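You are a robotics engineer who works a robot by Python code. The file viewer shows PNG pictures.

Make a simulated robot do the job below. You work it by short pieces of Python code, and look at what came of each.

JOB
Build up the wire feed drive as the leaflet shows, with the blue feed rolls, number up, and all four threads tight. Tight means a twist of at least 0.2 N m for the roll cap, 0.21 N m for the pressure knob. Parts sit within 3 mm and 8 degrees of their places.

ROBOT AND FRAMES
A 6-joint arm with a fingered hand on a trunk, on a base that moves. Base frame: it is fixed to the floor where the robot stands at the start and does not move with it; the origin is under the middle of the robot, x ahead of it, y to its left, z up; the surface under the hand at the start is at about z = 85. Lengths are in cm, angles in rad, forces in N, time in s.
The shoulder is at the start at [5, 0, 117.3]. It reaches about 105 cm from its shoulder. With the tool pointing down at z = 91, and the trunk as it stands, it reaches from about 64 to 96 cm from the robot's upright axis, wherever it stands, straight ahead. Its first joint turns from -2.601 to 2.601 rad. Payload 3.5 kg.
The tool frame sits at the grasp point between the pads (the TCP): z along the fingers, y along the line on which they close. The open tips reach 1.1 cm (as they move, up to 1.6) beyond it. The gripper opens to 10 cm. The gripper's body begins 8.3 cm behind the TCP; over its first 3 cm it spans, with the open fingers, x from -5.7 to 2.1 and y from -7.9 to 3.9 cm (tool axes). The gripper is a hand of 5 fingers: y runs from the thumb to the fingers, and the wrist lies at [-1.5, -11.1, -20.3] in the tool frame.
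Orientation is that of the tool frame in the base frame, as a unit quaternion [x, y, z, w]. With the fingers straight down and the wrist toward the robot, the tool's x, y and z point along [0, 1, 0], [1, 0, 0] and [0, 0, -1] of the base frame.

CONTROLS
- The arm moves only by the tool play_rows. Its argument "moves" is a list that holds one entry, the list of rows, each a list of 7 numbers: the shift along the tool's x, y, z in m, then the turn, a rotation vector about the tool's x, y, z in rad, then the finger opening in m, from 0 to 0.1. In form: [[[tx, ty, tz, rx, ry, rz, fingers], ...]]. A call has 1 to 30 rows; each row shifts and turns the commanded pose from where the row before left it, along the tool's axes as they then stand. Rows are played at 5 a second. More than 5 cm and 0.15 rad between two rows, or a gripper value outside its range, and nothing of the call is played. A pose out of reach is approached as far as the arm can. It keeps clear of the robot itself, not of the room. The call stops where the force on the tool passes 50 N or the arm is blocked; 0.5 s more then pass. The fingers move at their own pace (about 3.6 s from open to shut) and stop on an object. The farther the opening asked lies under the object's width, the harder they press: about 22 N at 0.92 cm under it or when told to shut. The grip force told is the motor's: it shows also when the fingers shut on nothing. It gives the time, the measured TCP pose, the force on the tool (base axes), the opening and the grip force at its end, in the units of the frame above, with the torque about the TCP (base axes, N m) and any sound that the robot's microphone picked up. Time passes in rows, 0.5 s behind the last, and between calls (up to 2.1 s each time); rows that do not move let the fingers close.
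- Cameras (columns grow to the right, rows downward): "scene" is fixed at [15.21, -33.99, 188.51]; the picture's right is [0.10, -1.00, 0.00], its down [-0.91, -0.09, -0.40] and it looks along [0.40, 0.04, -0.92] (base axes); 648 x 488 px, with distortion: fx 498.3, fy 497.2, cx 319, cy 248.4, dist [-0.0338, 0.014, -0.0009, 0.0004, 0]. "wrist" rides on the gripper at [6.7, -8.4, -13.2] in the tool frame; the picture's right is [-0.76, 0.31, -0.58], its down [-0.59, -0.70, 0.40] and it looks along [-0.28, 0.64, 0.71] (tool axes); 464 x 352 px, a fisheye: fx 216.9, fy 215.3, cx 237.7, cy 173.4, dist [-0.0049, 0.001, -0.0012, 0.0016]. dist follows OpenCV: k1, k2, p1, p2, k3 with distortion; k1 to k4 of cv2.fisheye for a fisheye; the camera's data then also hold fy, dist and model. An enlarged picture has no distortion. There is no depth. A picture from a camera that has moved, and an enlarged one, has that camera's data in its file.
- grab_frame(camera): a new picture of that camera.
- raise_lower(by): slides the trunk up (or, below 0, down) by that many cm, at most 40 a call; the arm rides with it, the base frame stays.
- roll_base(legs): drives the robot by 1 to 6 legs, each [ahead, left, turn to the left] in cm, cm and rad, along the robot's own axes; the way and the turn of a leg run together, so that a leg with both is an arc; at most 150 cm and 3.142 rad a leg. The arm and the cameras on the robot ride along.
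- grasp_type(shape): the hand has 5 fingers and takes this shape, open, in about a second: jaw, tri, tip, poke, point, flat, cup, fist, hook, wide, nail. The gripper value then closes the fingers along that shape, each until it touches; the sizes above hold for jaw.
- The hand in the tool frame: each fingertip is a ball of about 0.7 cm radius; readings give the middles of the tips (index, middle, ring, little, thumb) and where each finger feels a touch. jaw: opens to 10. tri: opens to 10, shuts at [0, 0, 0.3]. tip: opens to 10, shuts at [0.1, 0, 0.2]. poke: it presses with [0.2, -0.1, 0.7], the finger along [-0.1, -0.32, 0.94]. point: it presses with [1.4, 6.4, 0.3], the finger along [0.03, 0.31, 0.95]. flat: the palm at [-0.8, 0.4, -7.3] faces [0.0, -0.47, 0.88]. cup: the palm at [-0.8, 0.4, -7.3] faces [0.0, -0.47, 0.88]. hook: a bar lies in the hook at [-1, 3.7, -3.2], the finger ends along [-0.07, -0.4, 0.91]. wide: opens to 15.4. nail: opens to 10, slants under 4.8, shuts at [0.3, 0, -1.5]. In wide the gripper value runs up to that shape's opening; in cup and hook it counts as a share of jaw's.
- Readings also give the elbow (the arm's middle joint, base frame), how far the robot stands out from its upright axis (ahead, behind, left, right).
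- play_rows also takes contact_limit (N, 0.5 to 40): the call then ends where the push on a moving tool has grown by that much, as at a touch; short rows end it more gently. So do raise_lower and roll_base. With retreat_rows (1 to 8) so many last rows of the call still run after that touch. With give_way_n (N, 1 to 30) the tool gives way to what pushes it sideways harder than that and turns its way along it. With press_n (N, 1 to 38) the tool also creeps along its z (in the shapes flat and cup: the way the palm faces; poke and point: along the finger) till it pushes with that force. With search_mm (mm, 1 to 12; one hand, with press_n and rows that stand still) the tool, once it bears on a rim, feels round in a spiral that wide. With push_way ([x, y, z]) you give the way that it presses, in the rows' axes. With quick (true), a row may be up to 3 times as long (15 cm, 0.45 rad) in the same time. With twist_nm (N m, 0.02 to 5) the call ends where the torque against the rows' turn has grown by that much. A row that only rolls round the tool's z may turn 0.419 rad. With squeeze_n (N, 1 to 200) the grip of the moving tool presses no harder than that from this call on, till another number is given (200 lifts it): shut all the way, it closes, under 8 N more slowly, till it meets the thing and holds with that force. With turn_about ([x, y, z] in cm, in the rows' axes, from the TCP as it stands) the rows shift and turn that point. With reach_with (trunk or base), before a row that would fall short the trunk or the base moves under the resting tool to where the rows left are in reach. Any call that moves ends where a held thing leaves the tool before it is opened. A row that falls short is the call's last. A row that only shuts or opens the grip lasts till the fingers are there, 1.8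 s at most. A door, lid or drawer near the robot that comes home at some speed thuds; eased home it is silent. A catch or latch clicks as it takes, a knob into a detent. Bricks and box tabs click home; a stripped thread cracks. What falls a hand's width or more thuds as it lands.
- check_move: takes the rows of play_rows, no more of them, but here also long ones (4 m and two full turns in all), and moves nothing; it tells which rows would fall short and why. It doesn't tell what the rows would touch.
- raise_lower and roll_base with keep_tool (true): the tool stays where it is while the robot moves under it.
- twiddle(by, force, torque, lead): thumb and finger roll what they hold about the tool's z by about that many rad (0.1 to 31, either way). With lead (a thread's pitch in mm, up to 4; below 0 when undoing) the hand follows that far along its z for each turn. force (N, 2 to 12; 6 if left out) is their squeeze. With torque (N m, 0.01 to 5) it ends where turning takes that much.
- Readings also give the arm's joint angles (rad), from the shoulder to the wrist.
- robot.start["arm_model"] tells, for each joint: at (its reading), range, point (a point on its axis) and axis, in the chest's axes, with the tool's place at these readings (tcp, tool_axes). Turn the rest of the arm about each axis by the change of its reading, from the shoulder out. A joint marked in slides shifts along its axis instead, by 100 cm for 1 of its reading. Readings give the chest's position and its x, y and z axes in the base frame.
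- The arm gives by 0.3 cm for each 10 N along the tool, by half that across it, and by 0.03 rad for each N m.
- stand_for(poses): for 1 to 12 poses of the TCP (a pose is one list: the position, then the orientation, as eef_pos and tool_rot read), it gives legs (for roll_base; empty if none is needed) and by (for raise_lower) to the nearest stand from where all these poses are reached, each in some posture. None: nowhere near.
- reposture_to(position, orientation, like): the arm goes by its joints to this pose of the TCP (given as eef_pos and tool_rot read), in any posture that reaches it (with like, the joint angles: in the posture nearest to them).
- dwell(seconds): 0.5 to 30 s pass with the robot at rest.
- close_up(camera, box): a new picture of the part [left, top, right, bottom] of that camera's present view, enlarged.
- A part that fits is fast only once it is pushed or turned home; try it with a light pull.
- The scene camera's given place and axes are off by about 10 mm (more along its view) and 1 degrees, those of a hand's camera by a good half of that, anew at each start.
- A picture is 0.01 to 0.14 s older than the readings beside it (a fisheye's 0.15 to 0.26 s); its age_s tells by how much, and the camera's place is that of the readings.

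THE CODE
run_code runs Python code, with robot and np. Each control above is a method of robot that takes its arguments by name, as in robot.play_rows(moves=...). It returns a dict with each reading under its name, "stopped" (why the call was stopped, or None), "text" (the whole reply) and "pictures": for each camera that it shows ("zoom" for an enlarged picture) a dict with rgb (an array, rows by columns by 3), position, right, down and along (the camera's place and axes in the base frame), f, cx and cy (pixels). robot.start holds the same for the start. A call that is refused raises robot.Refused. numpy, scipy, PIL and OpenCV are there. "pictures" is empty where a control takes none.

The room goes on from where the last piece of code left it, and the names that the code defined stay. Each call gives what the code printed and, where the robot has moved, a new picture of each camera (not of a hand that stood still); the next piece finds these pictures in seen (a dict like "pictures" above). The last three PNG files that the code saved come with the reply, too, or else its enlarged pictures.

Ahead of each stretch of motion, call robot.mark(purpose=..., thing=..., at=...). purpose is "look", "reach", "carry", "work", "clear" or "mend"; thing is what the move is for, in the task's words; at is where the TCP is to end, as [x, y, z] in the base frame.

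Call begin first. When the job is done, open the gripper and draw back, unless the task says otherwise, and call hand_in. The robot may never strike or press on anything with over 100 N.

Request:
begin()

```text
The code runs in /workdir/runs/start0.
time_s: 0.0
eef_pos: [22.48, -54.6, 98.05]
tool_rot: [0.707, 0.707, 0.0, -0.001]
wrist_force: [0.1, -1.1, -0.1]
wrist_torque: [0.0, -0.07, 0.01]
grip_width: 9.98
grip_force: 0.0
shape: jaw
fingertips: [[0.63, 5.46, 0.05], [-1.06, 5.73, 0.47], [-2.76, 5.73, 0.03], [-4.33, 5.36, -2.09], [0.0, -5.83, 0.26]]
joint angles: [1.457, 1.592, 0.0, 0.084, 0.642, -1.518, -1.468]
elbow: [10.11, -45.81, 118.1]
trunk travel left (down, up): [-66.8, 4.2]
robot x, y, heading: [0.01, -0.41, 0.002]
stands out: [31.0, 31.0, 31.0, 60.9]
chest position: [0.07, -0.11, 117.15]
chest axes: [[1.0, 0.0, 0.0004], [0.0, 1.0, 0.0007], [-0.0004, -0.0007, 1.0]]
at 0 s; pictures: scene, wrist
```

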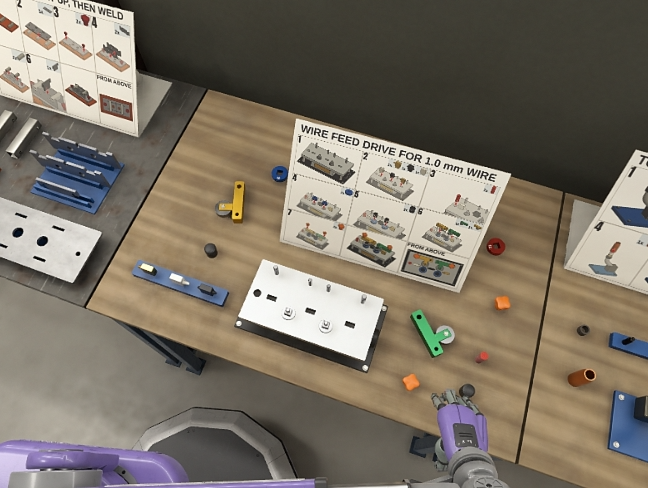

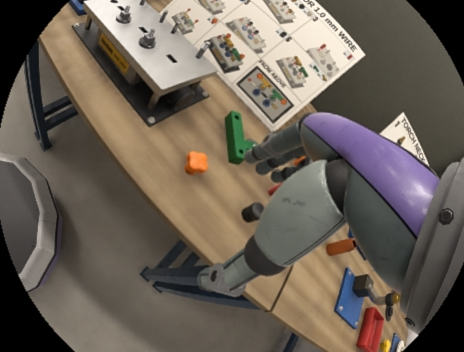

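```python
print(robot.start.keys())
print(robot.start["arm_model"])
r=robot.close_up(camera="scene", box=[275,110,515,300])
print(r.keys()); print({k:(v if k!='rgb' else v.shape) for k,v in r['pictures']['zoom'].items()})
print({k:(v if k!='rgb' else v.shape) for k,v in robot.start['pictures']['scene'].items()})
print({k:(v if k!='rgb' else v.shape) for k,v in robot.start['pictures']['wrist'].items()})
```

```text
dict_keys(['stopped', 'text', 'time_s', 'eef_pos', 'tool_rot', 'wrist_force', 'wrist_torque', 'grip_width', 'grip_force', 'shape', 'fingertips', 'joint angles', 'elbow', 'trunk travel left (down, up)', 'robot x, y, heading', 'stands out', 'chest position', 'chest axes', 'pictures', 'arm_model'])
{'at': [1.45683, 1.59174, 0.0, 0.08412, 0.64193, -1.51896, -1.46695], 'range': [[-2.56563, 2.56563], [0.66323, 2.40855], [0.0, 0.0], [0.0, 0.33161], [-2.86234, 2.86234], [-2.00713, 2.00713], [-3.00197, 3.00197]], 'point': [[5.04, 0.07, -12.97], [5.04, 0.08, 0.03], [9.14, -35.68, 0.8], [10.32, -46.02, 1.03], [10.32, -46.02, 1.03], [11.46, -55.95, 1.24], [15.37, -55.96, -3.95]], 'axis': [[-0.0004, -0.0007, -1.0], [-0.9935, -0.1138, 0.0004], [0.0, 0.0, 0.0], [0.1138, -0.9933, 0.0215], [0.1138, -0.9933, 0.0215], [-0.7945, -0.104, -0.5983], [0.6016, -0.0005, -0.7988]], 'slides': [False, False, False, True, False, False, False], 'tcp': [22.58, -54.47, -19.06], 'tool_axes': [[0.0, 1.0, -0.0006], [1.0, 0.0, -0.0003], [-0.0003, -0.0006, -1.0]]}
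dict_keys(['stopped', 'text', '2.55 times; it has an f, cx and cy of its own', 'pictures'])
{'position': array([ 15.21, -33.99, 188.51]), 'right': array([ 0.0961, -0.9954,  0.    ]), 'down': array([-0.9111, -0.088 , -0.4027]), 'along': array([ 0.4008,  0.0387, -0.9153]), 'f': 1268.4, 'cx': 129.1, 'cy': 354.9, 'age_s': 0.016, 'rgb': (488, 648, 3)}
{'position': array([ 15.21, -33.99, 188.51]), 'right': array([ 0.0961, -0.9954,  0.    ]), 'down': array([-0.9111, -0.088 , -0.4027]), 'along': array([ 0.4008,  0.0387, -0.9153]), 'f': 498.3, 'cx': 319.0, 'cy': 248.4, 'fy': 497.2, 'dist': array([-0.0338,  0.014 , -0.0009,  0.0004,  0.    ]), 'model': 'radial', 'age_s': 0.016, 'rgb': (488, 648, 3)}
{'position': array([ 14.03, -47.92, 111.4 ]), 'right': array([ 0.3065, -0.7566,  0.5775]), 'down': array([-0.7027, -0.5892, -0.399 ]), 'along': array([ 0.6422, -0.2836, -0.7122]), 'f': 216.9, 'cx': 237.7, 'cy': 173.4, 'fy': 215.3, 'dist': array([-0.0049,  0.001 , -0.0012,  0.0016]), 'model': 'fisheye', 'age_s': 0.186, 'rgb': (352, 464, 3)}
at 0 s; pictures: 002_zoom.png
```

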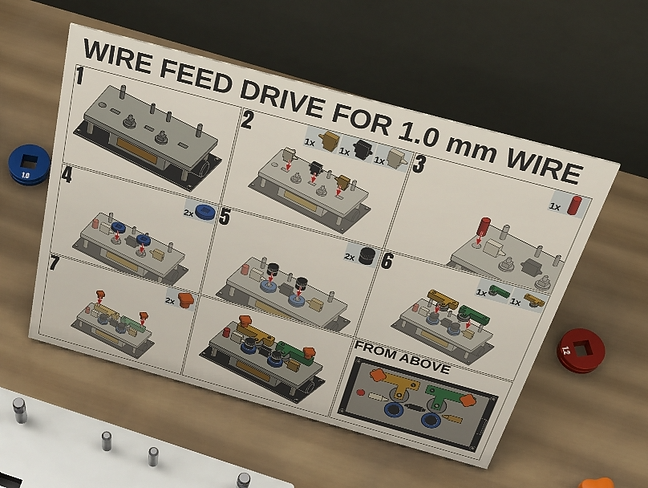

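```python
from PIL import Image
import cv2
def zoom(box, name=None, cam="scene", up=1):
    r=robot.close_up(camera=cam, box=box)
    p=r['pictures']['zoom']
    if name:
        im=Image.fromarray(p['rgb'])
        if up!=1: im=im.resize((int(im.width*up),int(im.height*up)),Image.LANCZOS)
        im.save(name)
    return p
p=zoom([290,128,370,188],'a.png',up=1.7)
p=zoom([355,148,435,208],'b.png',up=1.7)
p=zoom([420,168,500,228],'c.png',up=1.7)
```

```text
at 0 s; pictures: a.png, b.png, c.png
```

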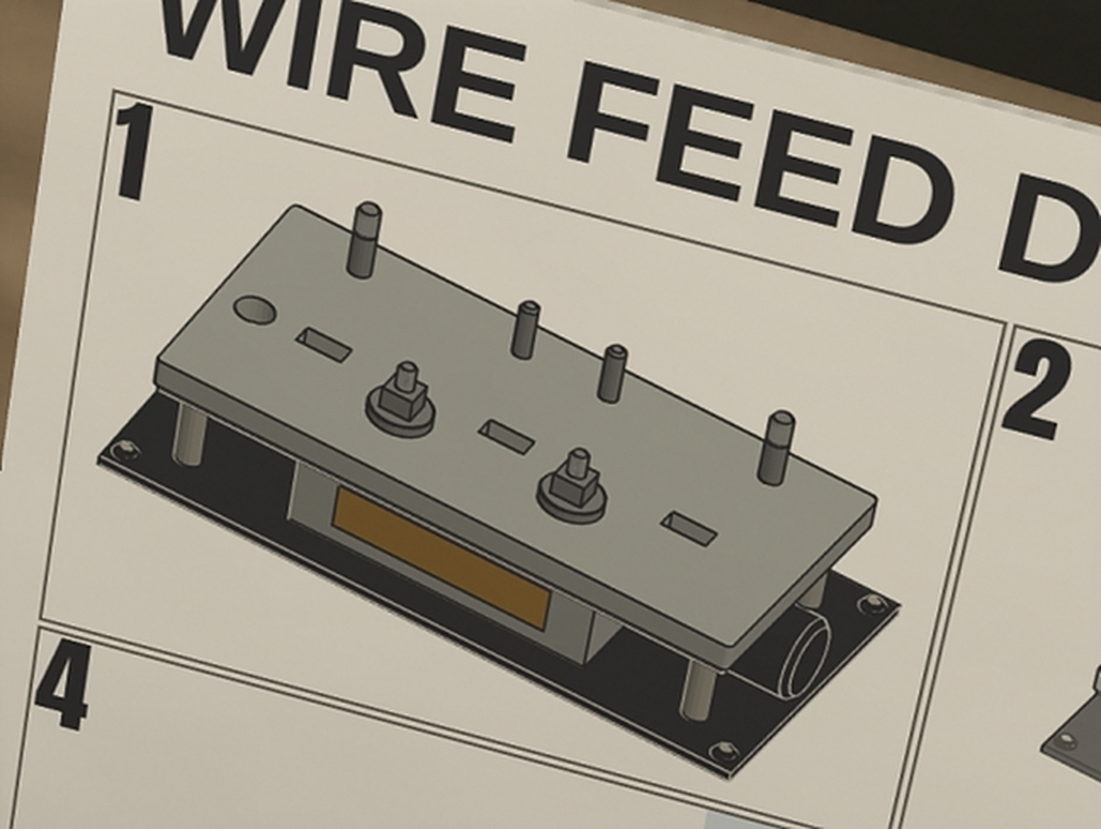

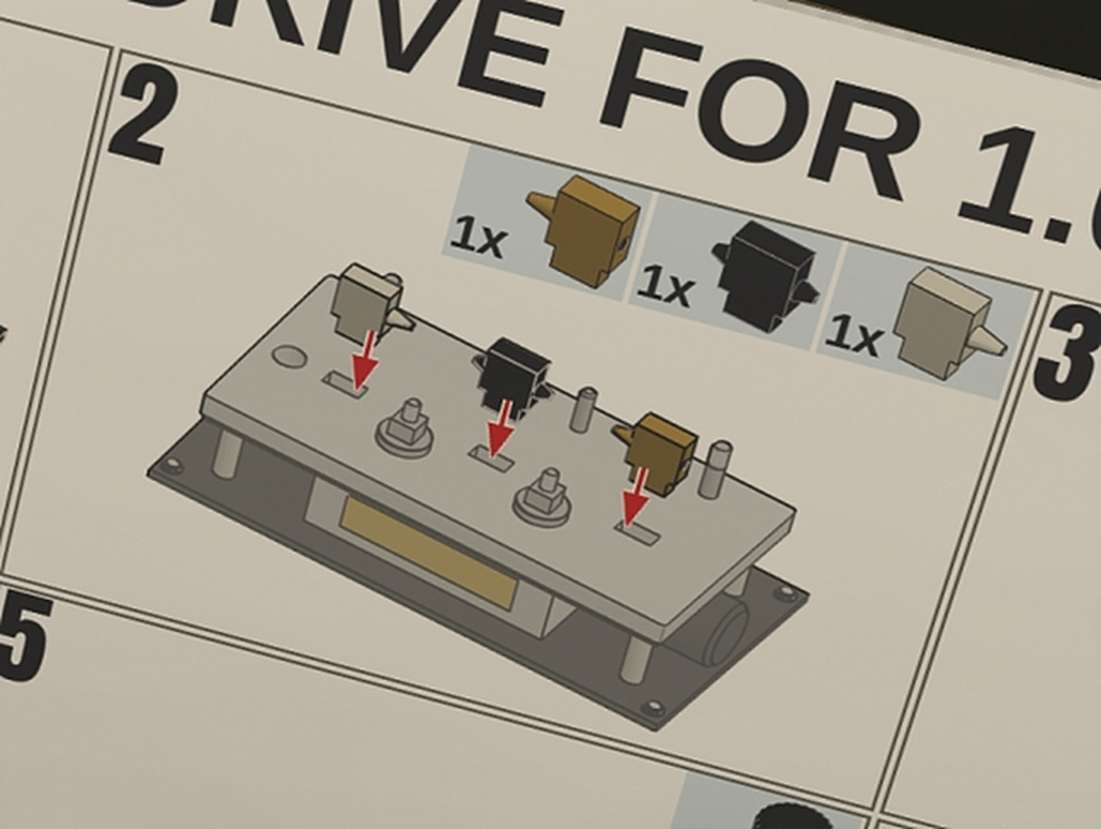

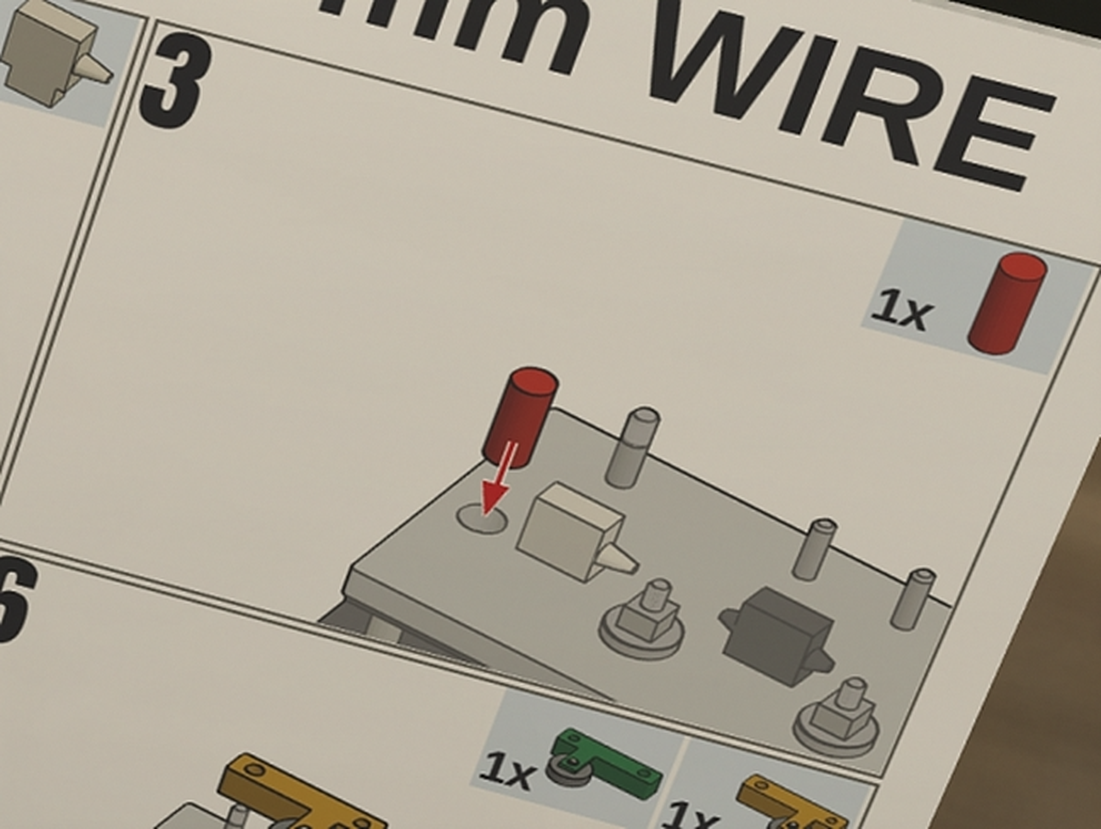

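```python
p=zoom([282,168,362,228],'a.png',up=1.7)
p=zoom([345,185,425,245],'b.png',up=1.7)
p=zoom([408,203,488,263],'c.png',up=1.7)
```

```text
at 0 s; pictures: a.png, b.png, c.png
```

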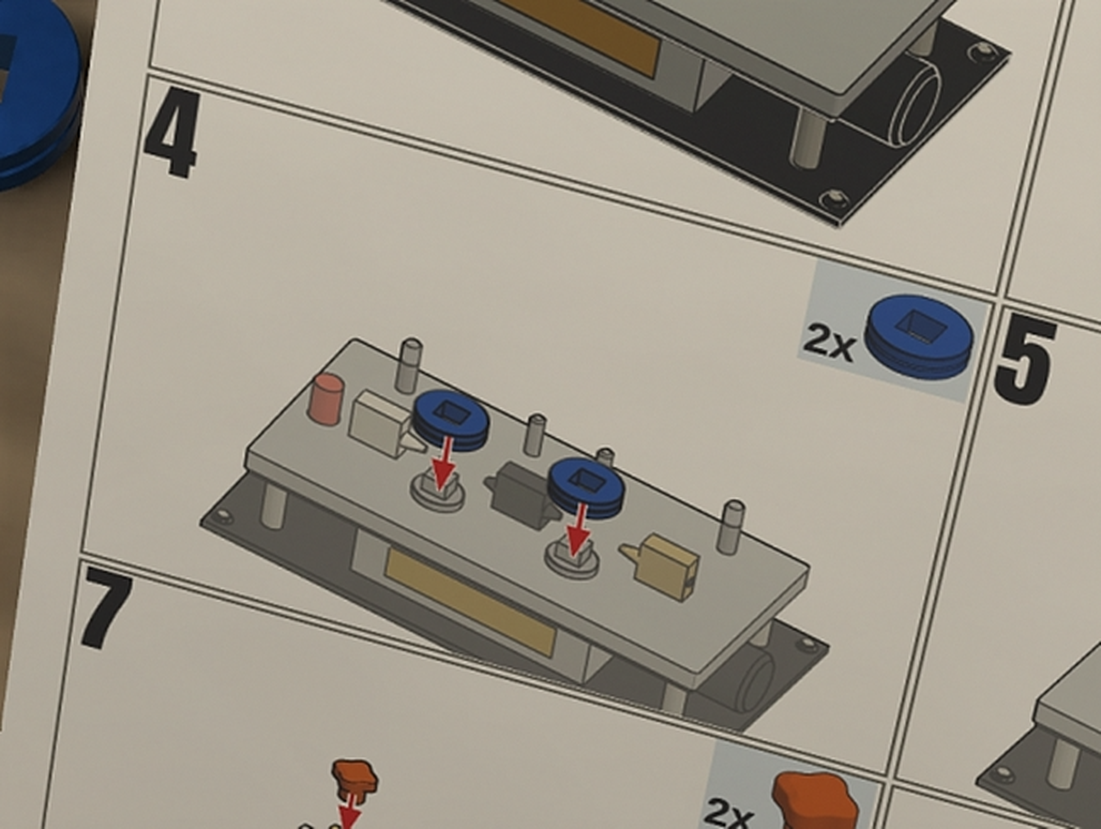

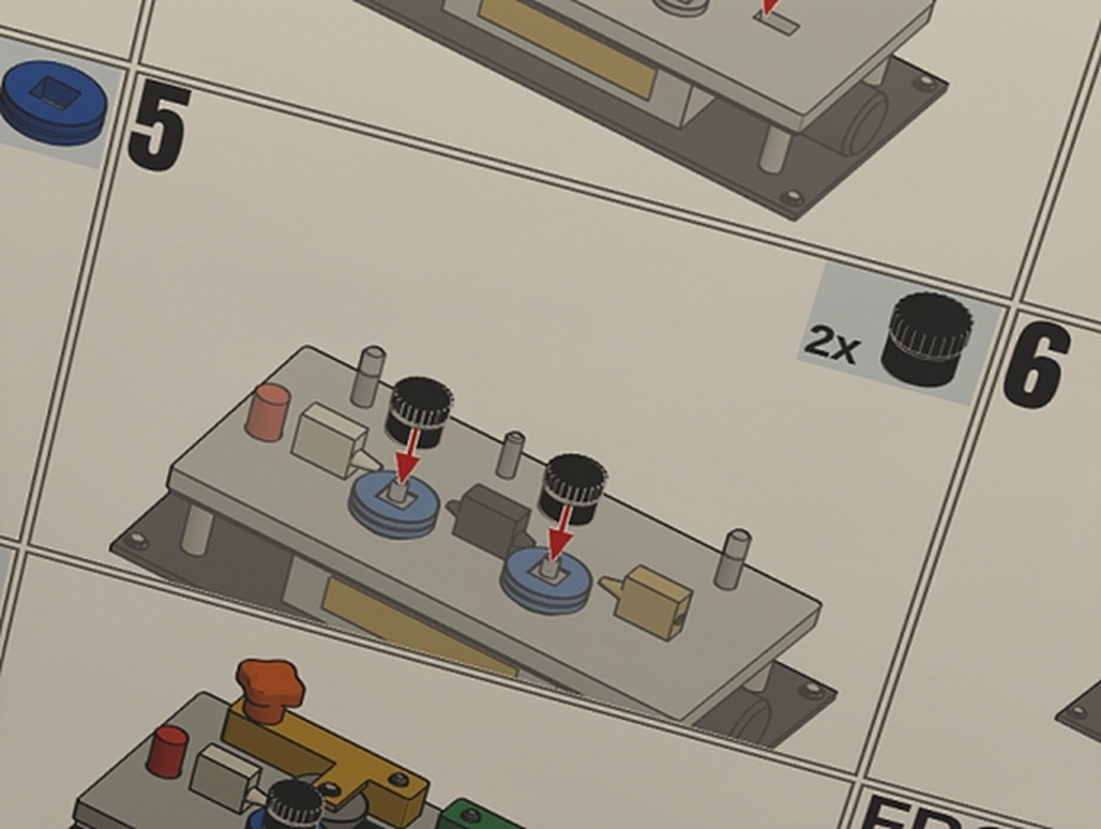

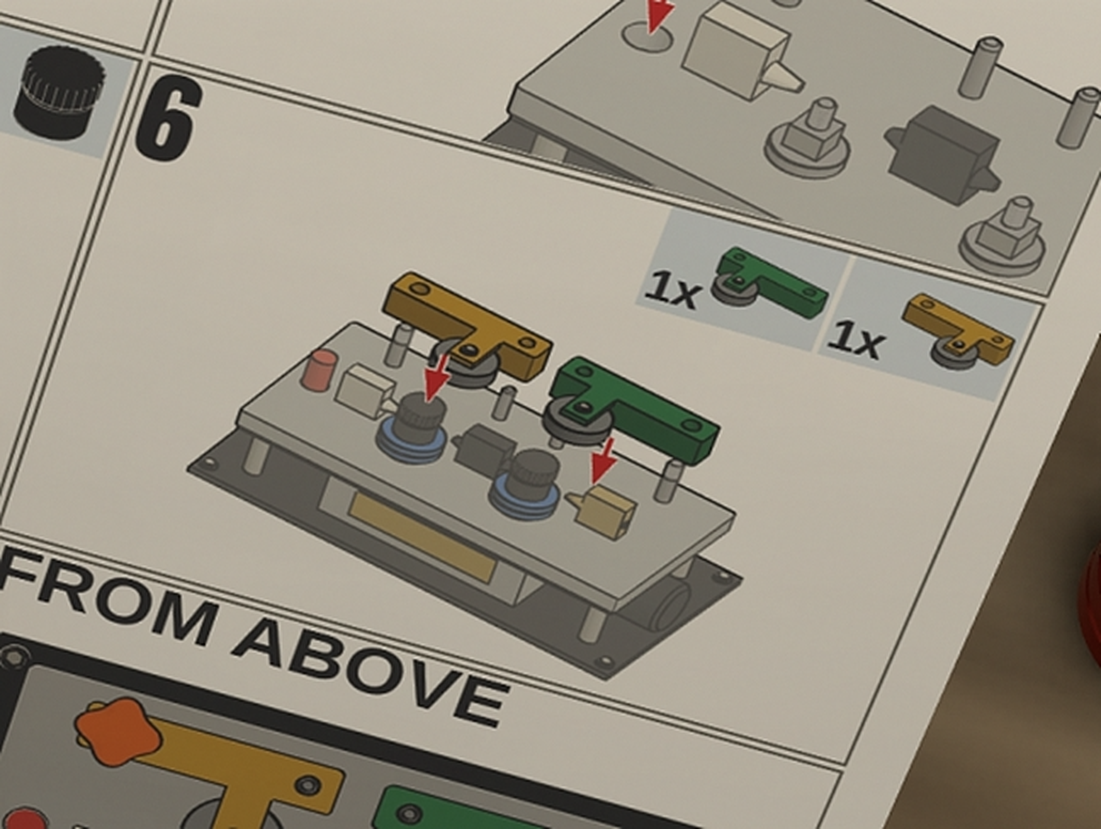

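```python
p=zoom([278,203,358,263],'a.png',up=1.7)
p=zoom([335,220,415,280],'b.png',up=1.7)
p=zoom([393,236,473,296],'c.png',up=1.7)
```

```text
at 0 s; pictures: a.png, b.png, c.png
```

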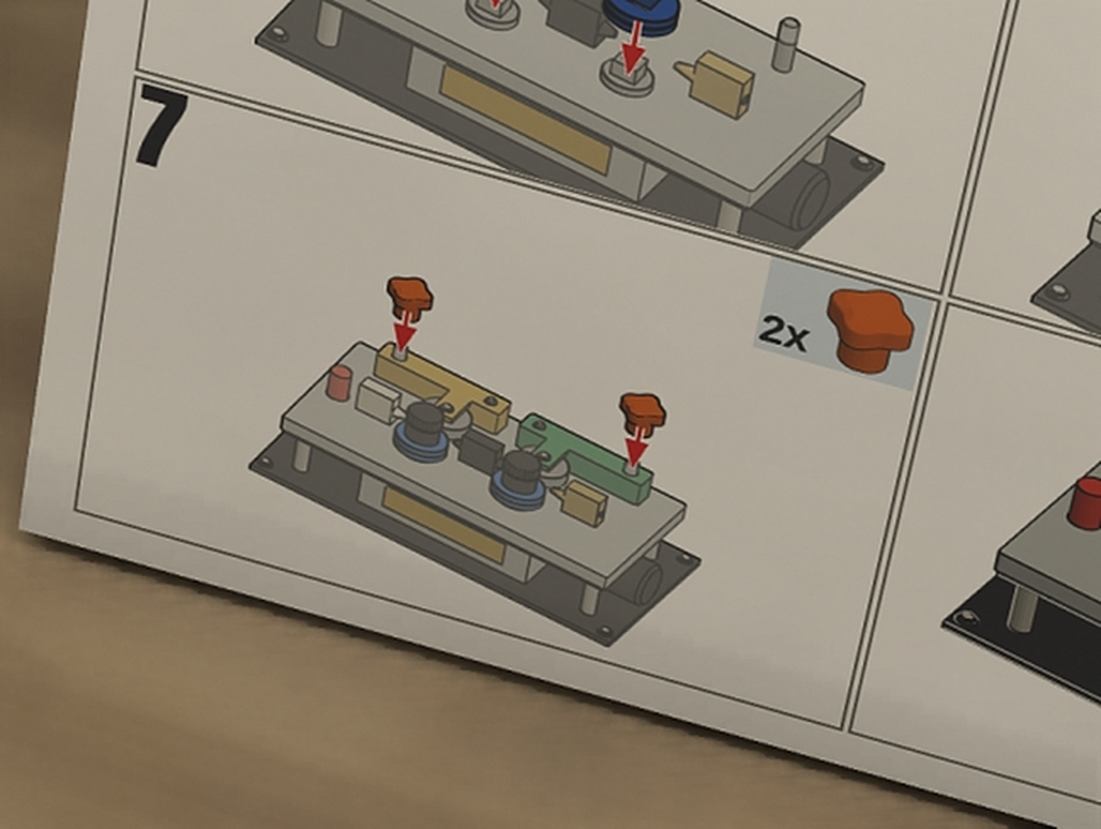

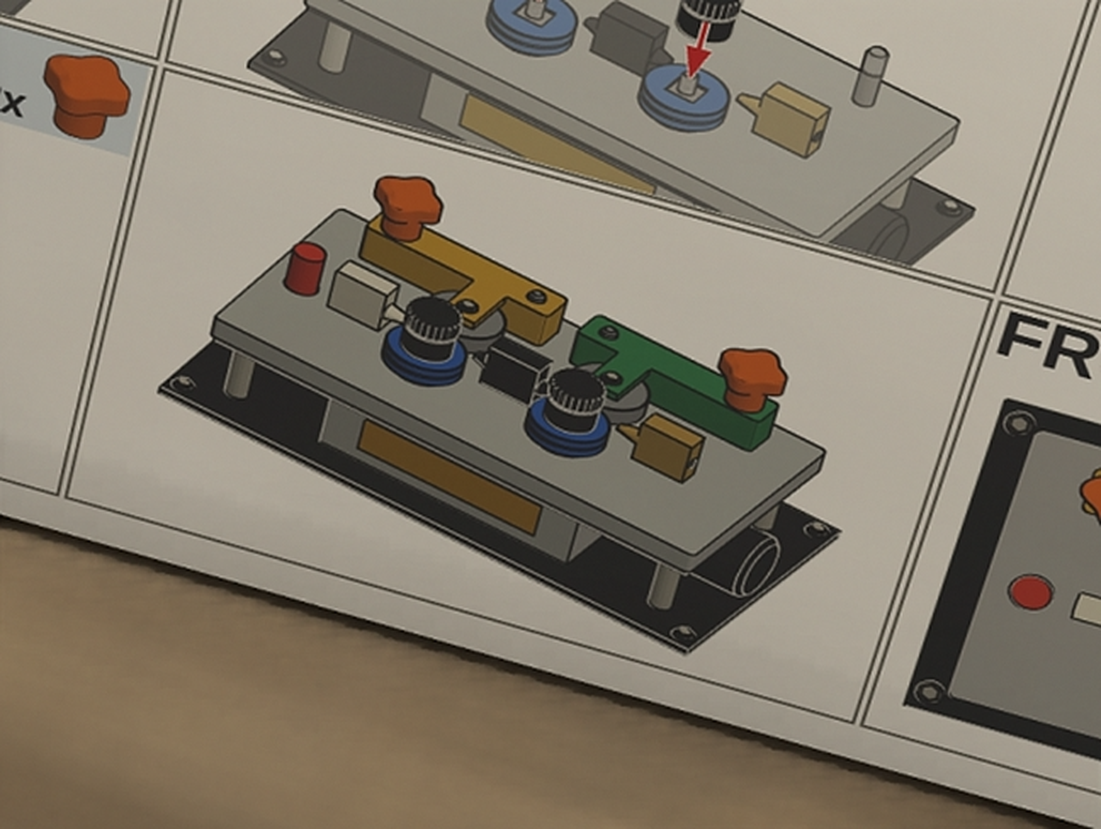

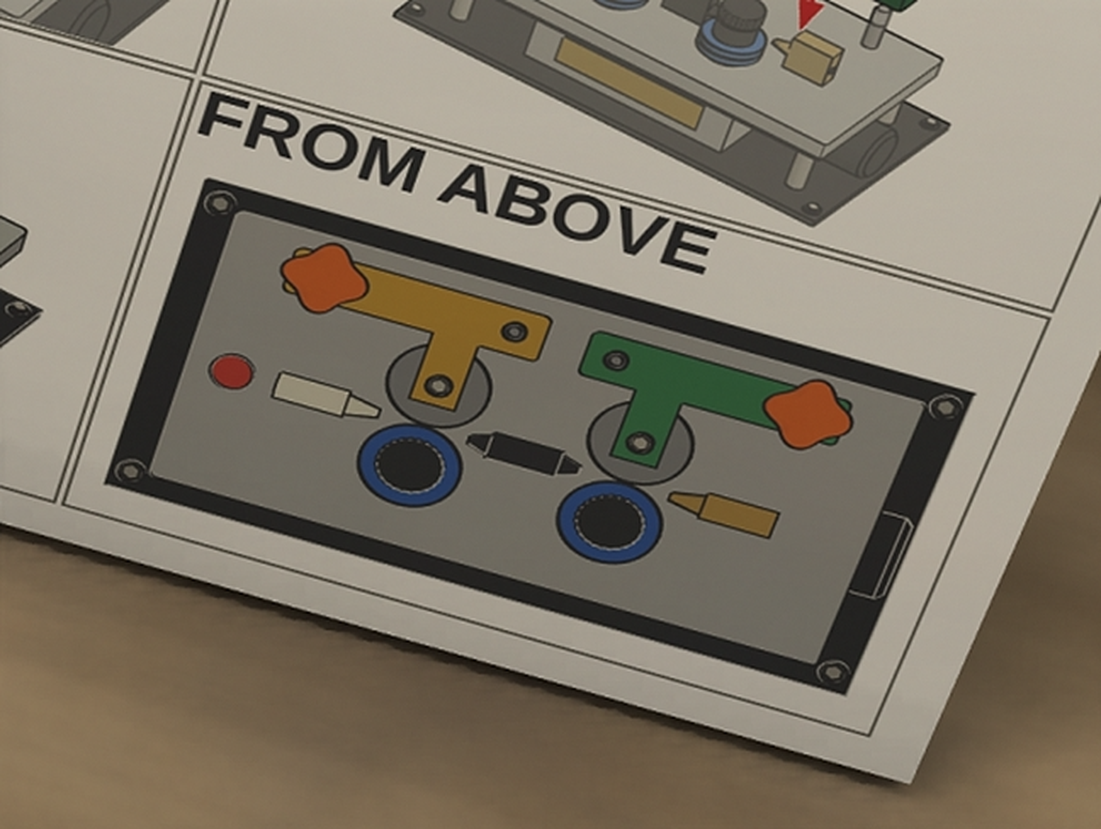

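```python
p=zoom([120,150,320,320],'a.png',up=1.7)
p=zoom([225,250,395,378],'b.png',up=1.7)
p=zoom([380,220,580,430],'c.png',up=1.7)
```

```text
at 0 s; pictures: a.png, b.png, c.png
```

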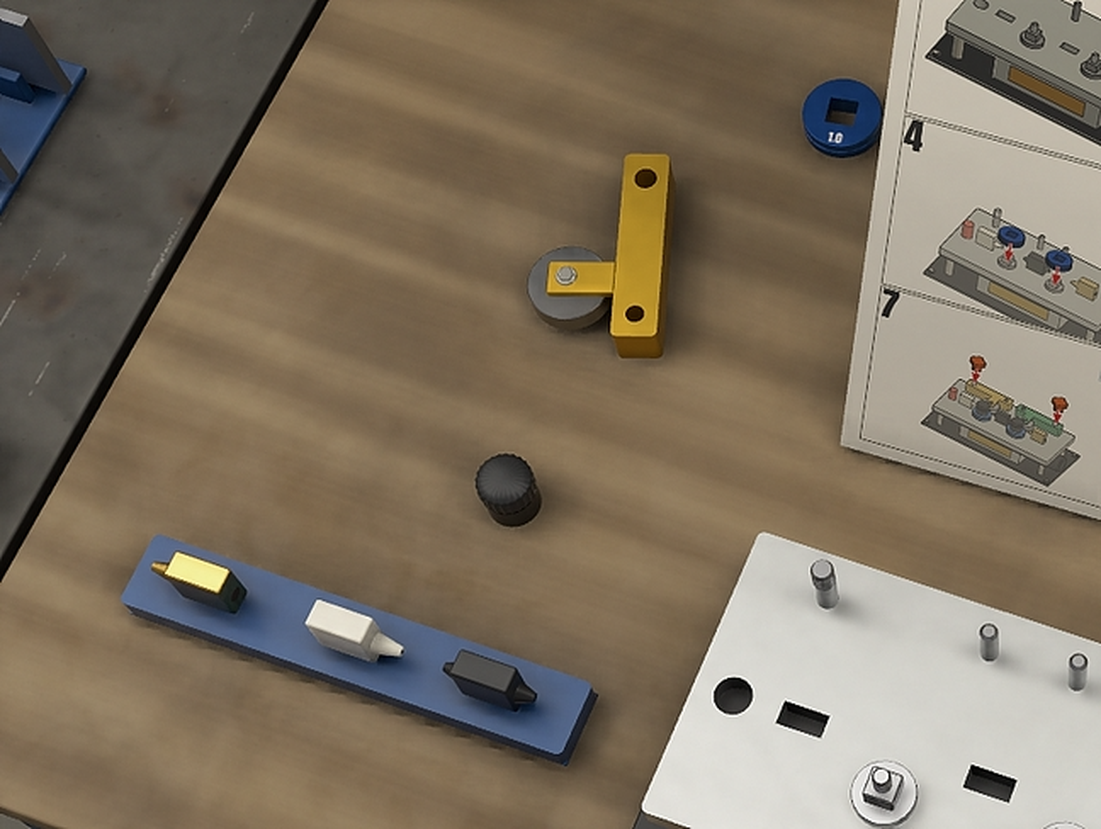

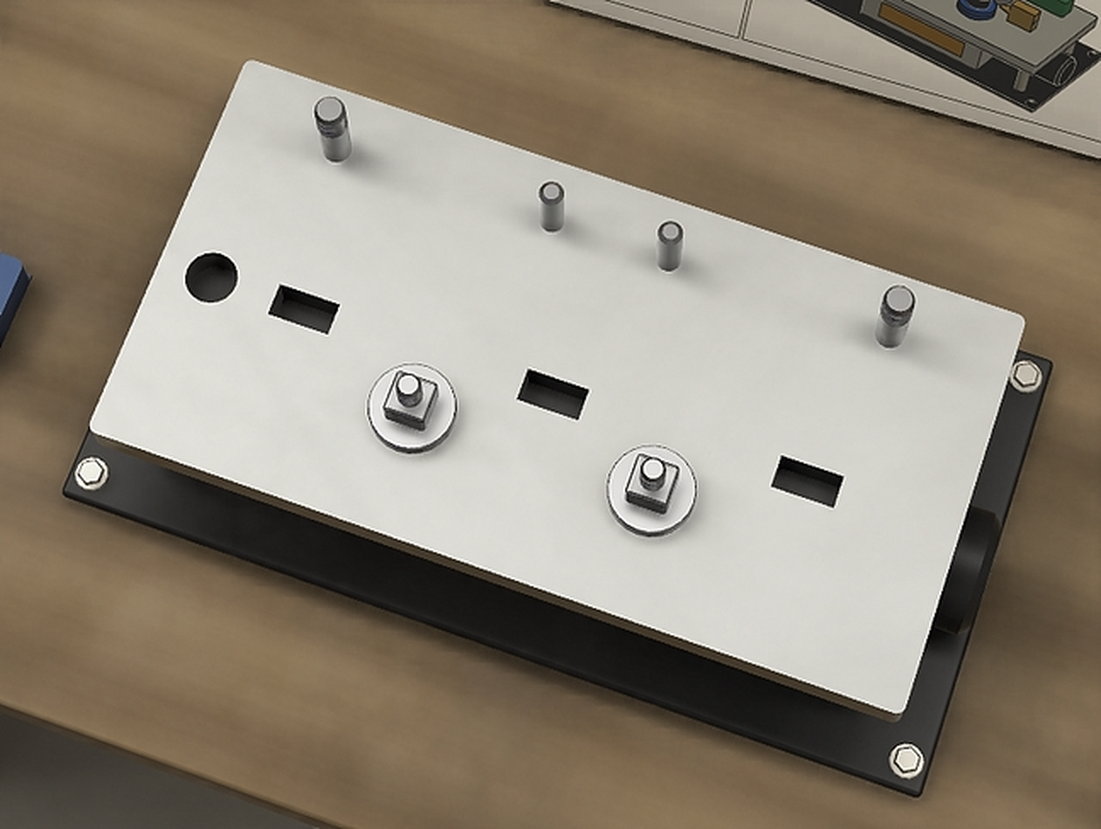

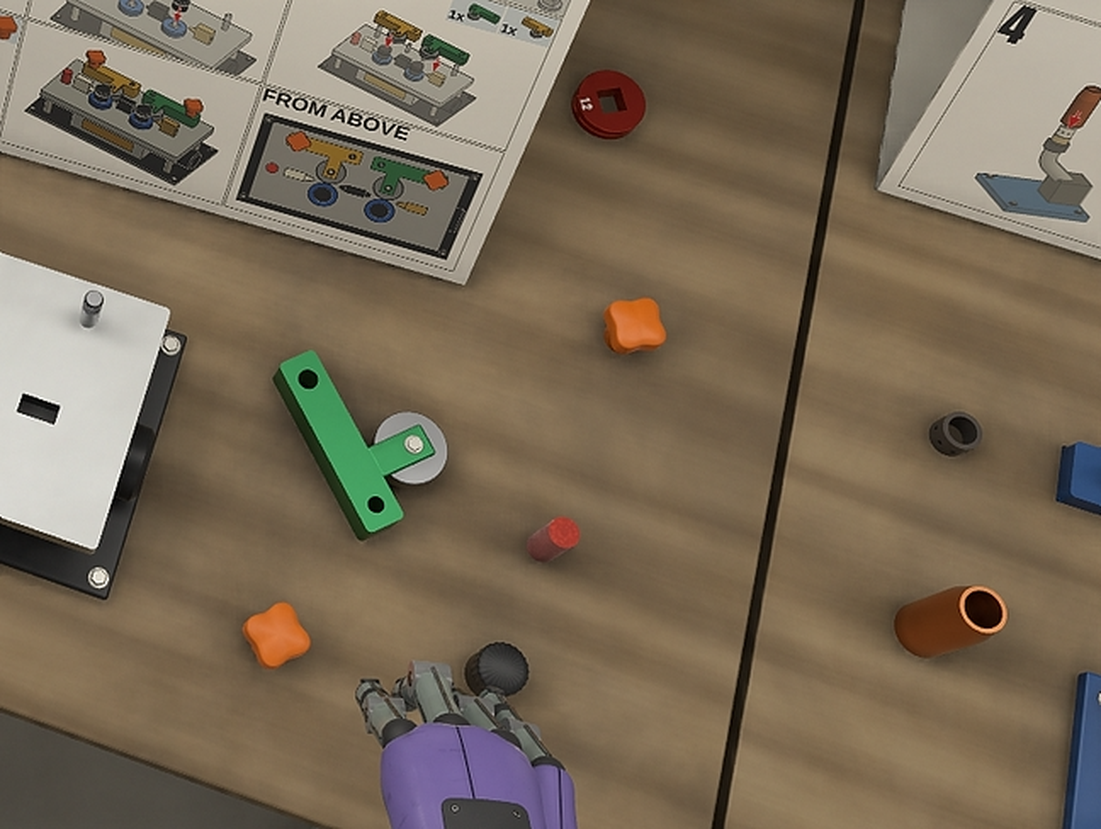

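```python
r=robot.grab_frame(camera="wrist")
W0=r['pictures']['wrist']
Image.fromarray(W0['rgb']).resize((464*3,352*3),Image.LANCZOS).save('a.png')
p=zoom([150,110,380,290],'b.png',cam='wrist',up=2.4)
r=robot.grab_frame(camera="scene")
S0=r['pictures']['scene']
Image.fromarray(S0['rgb']).resize((648*2,488*2),Image.LANCZOS).save('c.png')
```

```text
at 0 s; pictures: a.png, b.png, c.png
```

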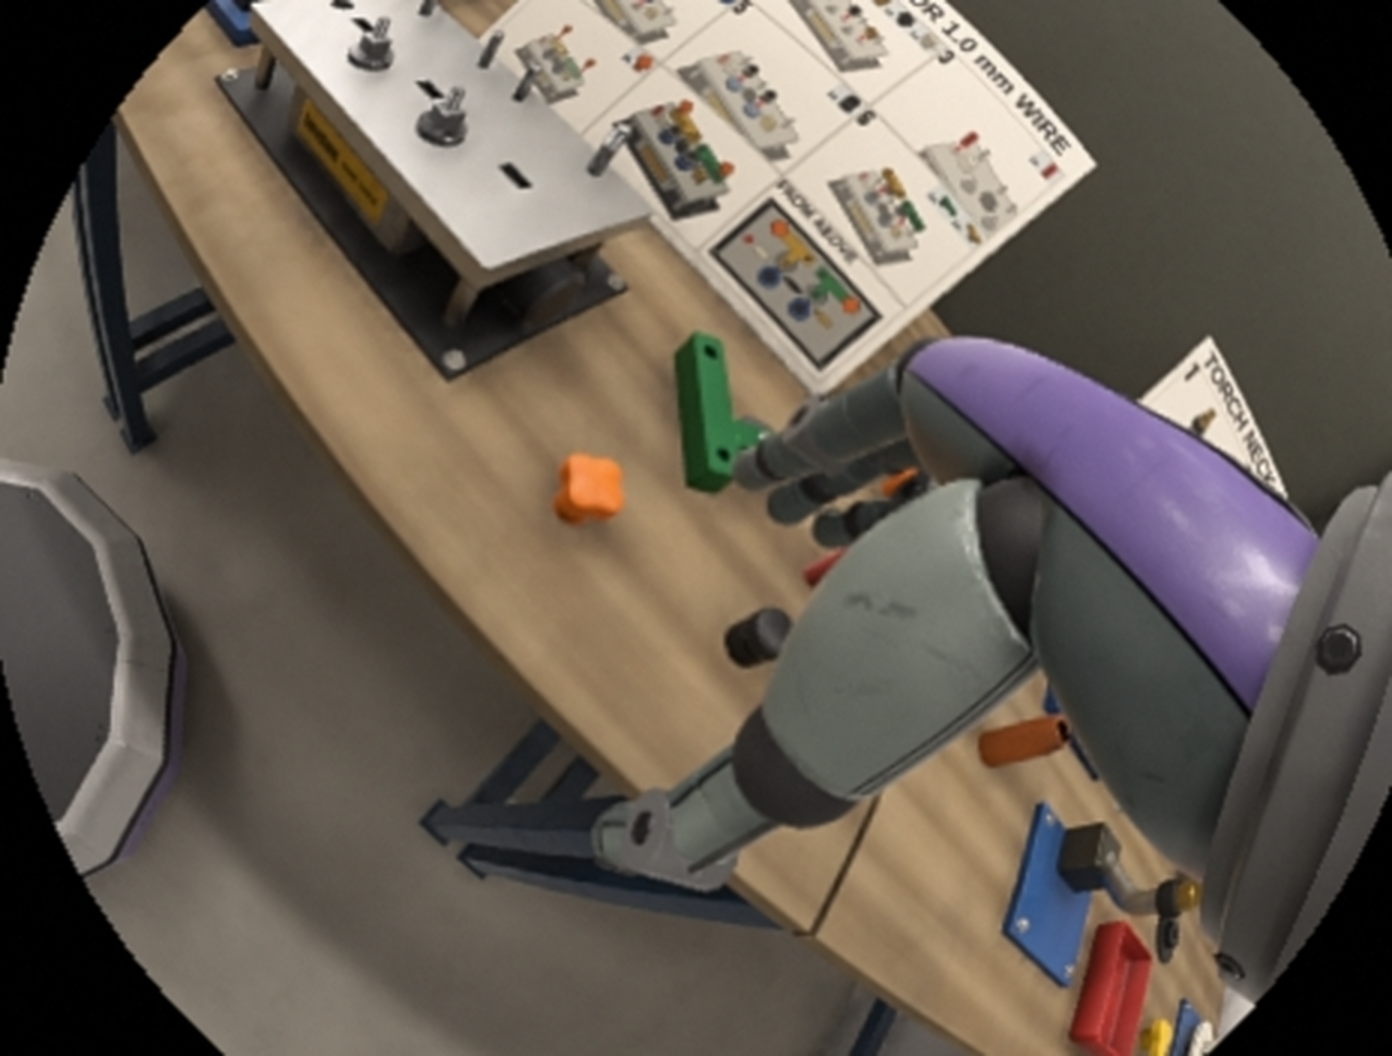

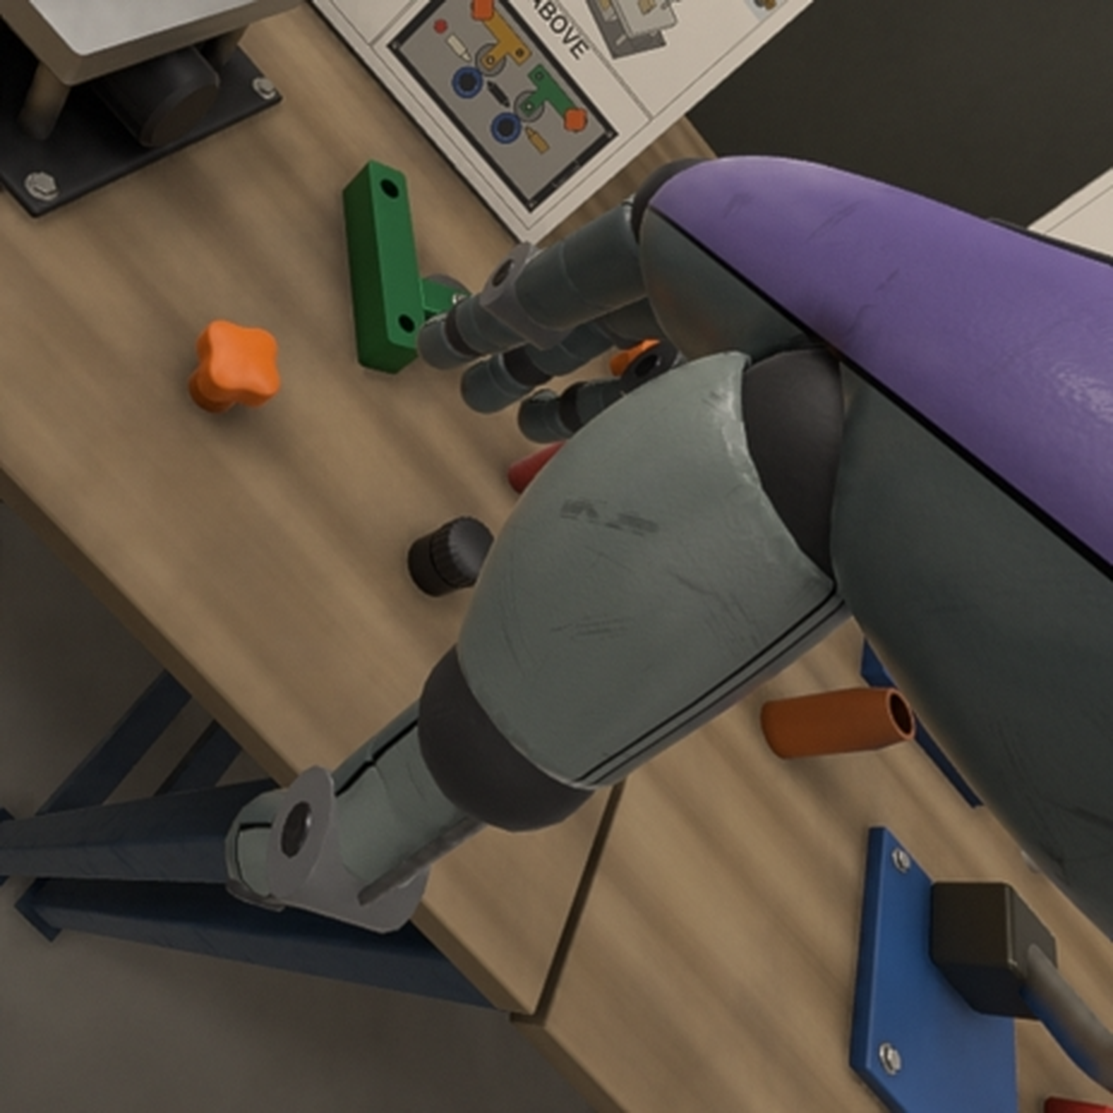

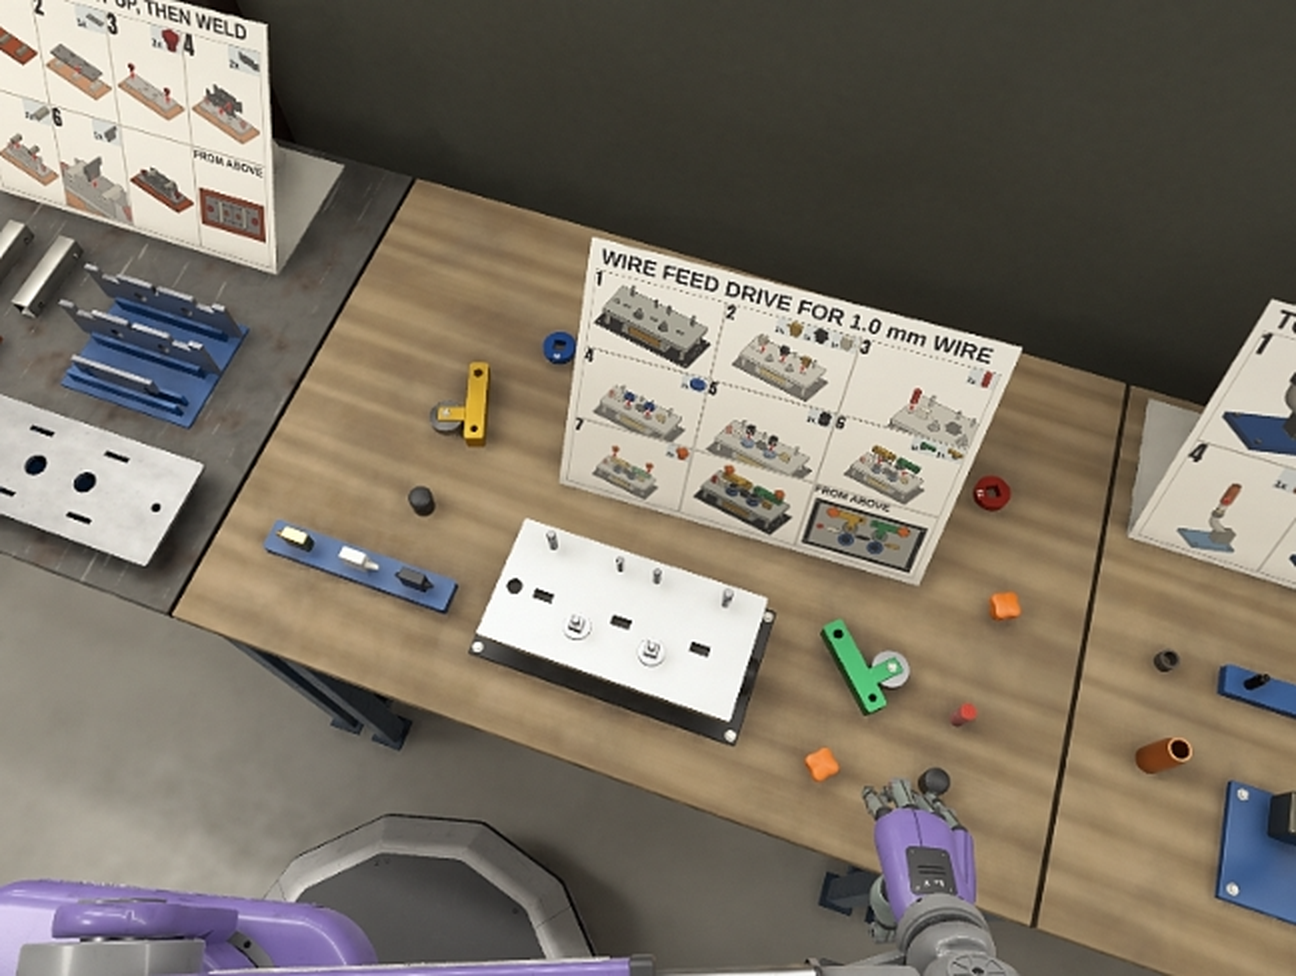

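```python
from scipy.spatial.transform import Rotation as Rot
np.set_printoptions(precision=3,suppress=True,linewidth=160)
def camR(p): 
    R=np.array([p['right'],p['down'],p['along']]).T
    u,s,vt=np.linalg.svd(R); return u@vt
def Kmat(p): return np.array([[p['f'],0,p['cx']],[0,p.get('fy',p['f']),p['cy']],[0,0,1.]])
def ray_c(p,uv):
    uv=np.array(uv,float).reshape(-1,1,2)
    K=Kmat(p)
    if p.get('model')=='fisheye':
        x=(uv[:,0,0]-p['cx'])/p['f']; y=(uv[:,0,1]-p['cy'])/p['fy']
        td=np.hypot(x,y); t=td.copy(); k=p['dist']
        for _ in range(20):
            t=td/(1+k[0]*t**2+k[1]*t**4+k[2]*t**6+k[3]*t**8)
        s=np.sin(t)/np.maximum(td,1e-9)
        return np.c_[x*s,y*s,np.cos(t)]
    elif p.get('model')=='radial':
        n=cv2.undistortPoints(uv,K,np.array(p['dist'])).reshape(-1,2)
    else:
        n=np.c_[(uv[:,0,0]-p['cx'])/p['f'],(uv[:,0,1]-p['cy'])/p.get('fy',p['f'])]
    d=np.c_[n,np.ones(len(n))]
    return d/np.linalg.norm(d,axis=1)[:,None]
def ray(p,uv): return ray_c(p,uv)@camR(p).T
def onz(p,uv,z):
    d=ray(p,uv); o=np.array(p['position'])
    t=(z-o[2])/d[:,2]
    return (o+d*t[:,None]).squeeze()
def proj(p,X):
    X=np.array(X,float).reshape(-1,3)
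    c=(X-np.array(p['position']))@camR(p)
    if p.get('model')=='fisheye':
        r=np.hypot(c[:,0],c[:,1]); t=np.arctan2(r,c[:,2]); k=p['dist']
        td=t*(1+k[0]*t**2+k[1]*t**4+k[2]*t**6+k[3]*t**8)
        return np.c_[p['f']*td*c[:,0]/r+p['cx'],p['fy']*td*c[:,1]/r+p['cy']].squeeze()
    elif p.get('model')=='radial':
        return cv2.projectPoints(c,np.zeros(3),np.zeros(3),Kmat(p),np.array(p['dist']))[0].reshape(-1,2).squeeze()
    return np.c_[p['f']*c[:,0]/c[:,2]+p['cx'],p.get('fy',p['f'])*c[:,1]/c[:,2]+p['cy']].squeeze()
def tri(obs):
    A=np.zeros((3,3));b=np.zeros(3)
    for p,uv in obs:
        d=ray(p,uv)[0]; M=np.eye(3)-np.outer(d,d); A+=M; b+=M@np.array(p['position'])
    X=np.linalg.solve(A,b)
    res=[np.linalg.norm(np.cross(X-np.array(p['position']),ray(p,uv)[0])) for p,uv in obs]
    return X,np.array(res)
pts=dict(blue=(280,174),red=(496,246),yel=(238,203),cap1=(211,251),brass=(147,269),white=(177,279),black=(206,290),
 green=(427,333),knob1=(411,382),knob2=(502,303),pin=(481,358),cap2=(467,391),leafL=(281,241),leafR=(459,291),
 tFL=(87,307),tBL=(208,90),tFR=(517,463),tBR=(563,192),baseFL=(235,326),baseFR=(367,372),baseBR=(388,306))
for k,v in pts.items(): print(k,onz(S0,v,85))
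print(tri([(S0,(367,372)),(W0,(449/3,379/3))]))
print(tri([(S0,(511,173)),(W0,(1097/3,165/3))]))
print(tri([(S0,(459,291)),(W0,(818/3,395/3))]))
print(tri([(S0,(364.5,360)),(W0,(487/3,266/3))]))
print(tri([(S0,(517,463)),(W0,(812/3,932/3))]))
print(robot.start['text'])
```

```text
blue [ 79.336 -18.271  85.   ]
red [ 65.003 -69.769  85.   ]
yel [70.402 -9.397 85.   ]
cap1 [57.534 -5.292 85.   ]
brass [51.799  8.221 85.   ]
white [50.111  1.001 85.   ]
black [48.203 -5.899 85.   ]
green [ 43.212 -54.248  85.   ]
knob1 [ 32.677 -51.121  85.   ]
knob2 [ 51.407 -70.463  85.   ]
pin [ 38.933 -65.518  85.   ]
cap2 [ 31.926 -62.483  85.   ]
leafL [ 61.544 -20.793  85.   ]
leafR [ 53.298 -61.15   85.   ]
tFL [41.785 19.242 85.   ]
tBL [103.482   4.124  85.   ]
tFR [ 19.162 -71.872  85.   ]
tBR [ 80.941 -86.621  85.   ]
baseFL [ 40.818 -13.558  85.   ]
baseFR [ 33.853 -42.076  85.   ]
baseBR [ 48.397 -45.77   85.   ]
(array([ 33.836, -42.218,  85.641]), array([0.213, 0.213]))
(array([ 66.838, -64.362, 111.918]), array([0.486, 0.486]))
(array([ 52.743, -61.134,  86.356]), array([0.339, 0.339]))
(array([ 34.899, -41.09 ,  92.17 ]), array([0.208, 0.208]))
(array([ 18.885, -71.34 ,  86.616]), array([0.223, 0.223]))
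time_s: 0.0
eef_pos: [22.48, -54.6, 98.05]
tool_rot: [0.707, 0.707, 0.0, -0.001]
wrist_force: [0.1, -1.1, -0.1]
wrist_torque: [0.0, -0.07, 0.01]
grip_width: 9.98
grip_force: 0.0
shape: jaw
fingertips: [[0.63, 5.46, 0.05], [-1.06, 5.73, 0.47], [-2.76, 5.73, 0.03], [-4.33, 5.36, -2.09], [0.0, -5.83, 0.26]]
joint angles: [1.457, 1.592, 0.0, 0.084, 0.642, -1.518, -1.468]
elbow: [10.11, -45.81, 118.1]
trunk travel left (down, up): [-66.8, 4.2]
robot x, y, heading: [0.01, -0.41, 0.002]
stands out: [31.0, 31.0, 31.0, 60.9]
chest position: [0.07, -0.11, 117.15]
chest axes: [[1.0, 0.0, 0.0004], [0.0, 1.0, 0.0007], [-0.0004, -0.0007, 1.0]]
at 0 s; pictures: none, as the robot has not moved
```

```python
p=zoom([250,150,310,195],'a.png',up=1.5)
p=zoom([466,223,526,268],'b.png',up=1.5)
p=zoom([125,240,235,322],'c.png',up=1.7)
```

```text
at 0 s; pictures: a.png, b.png, c.png
```

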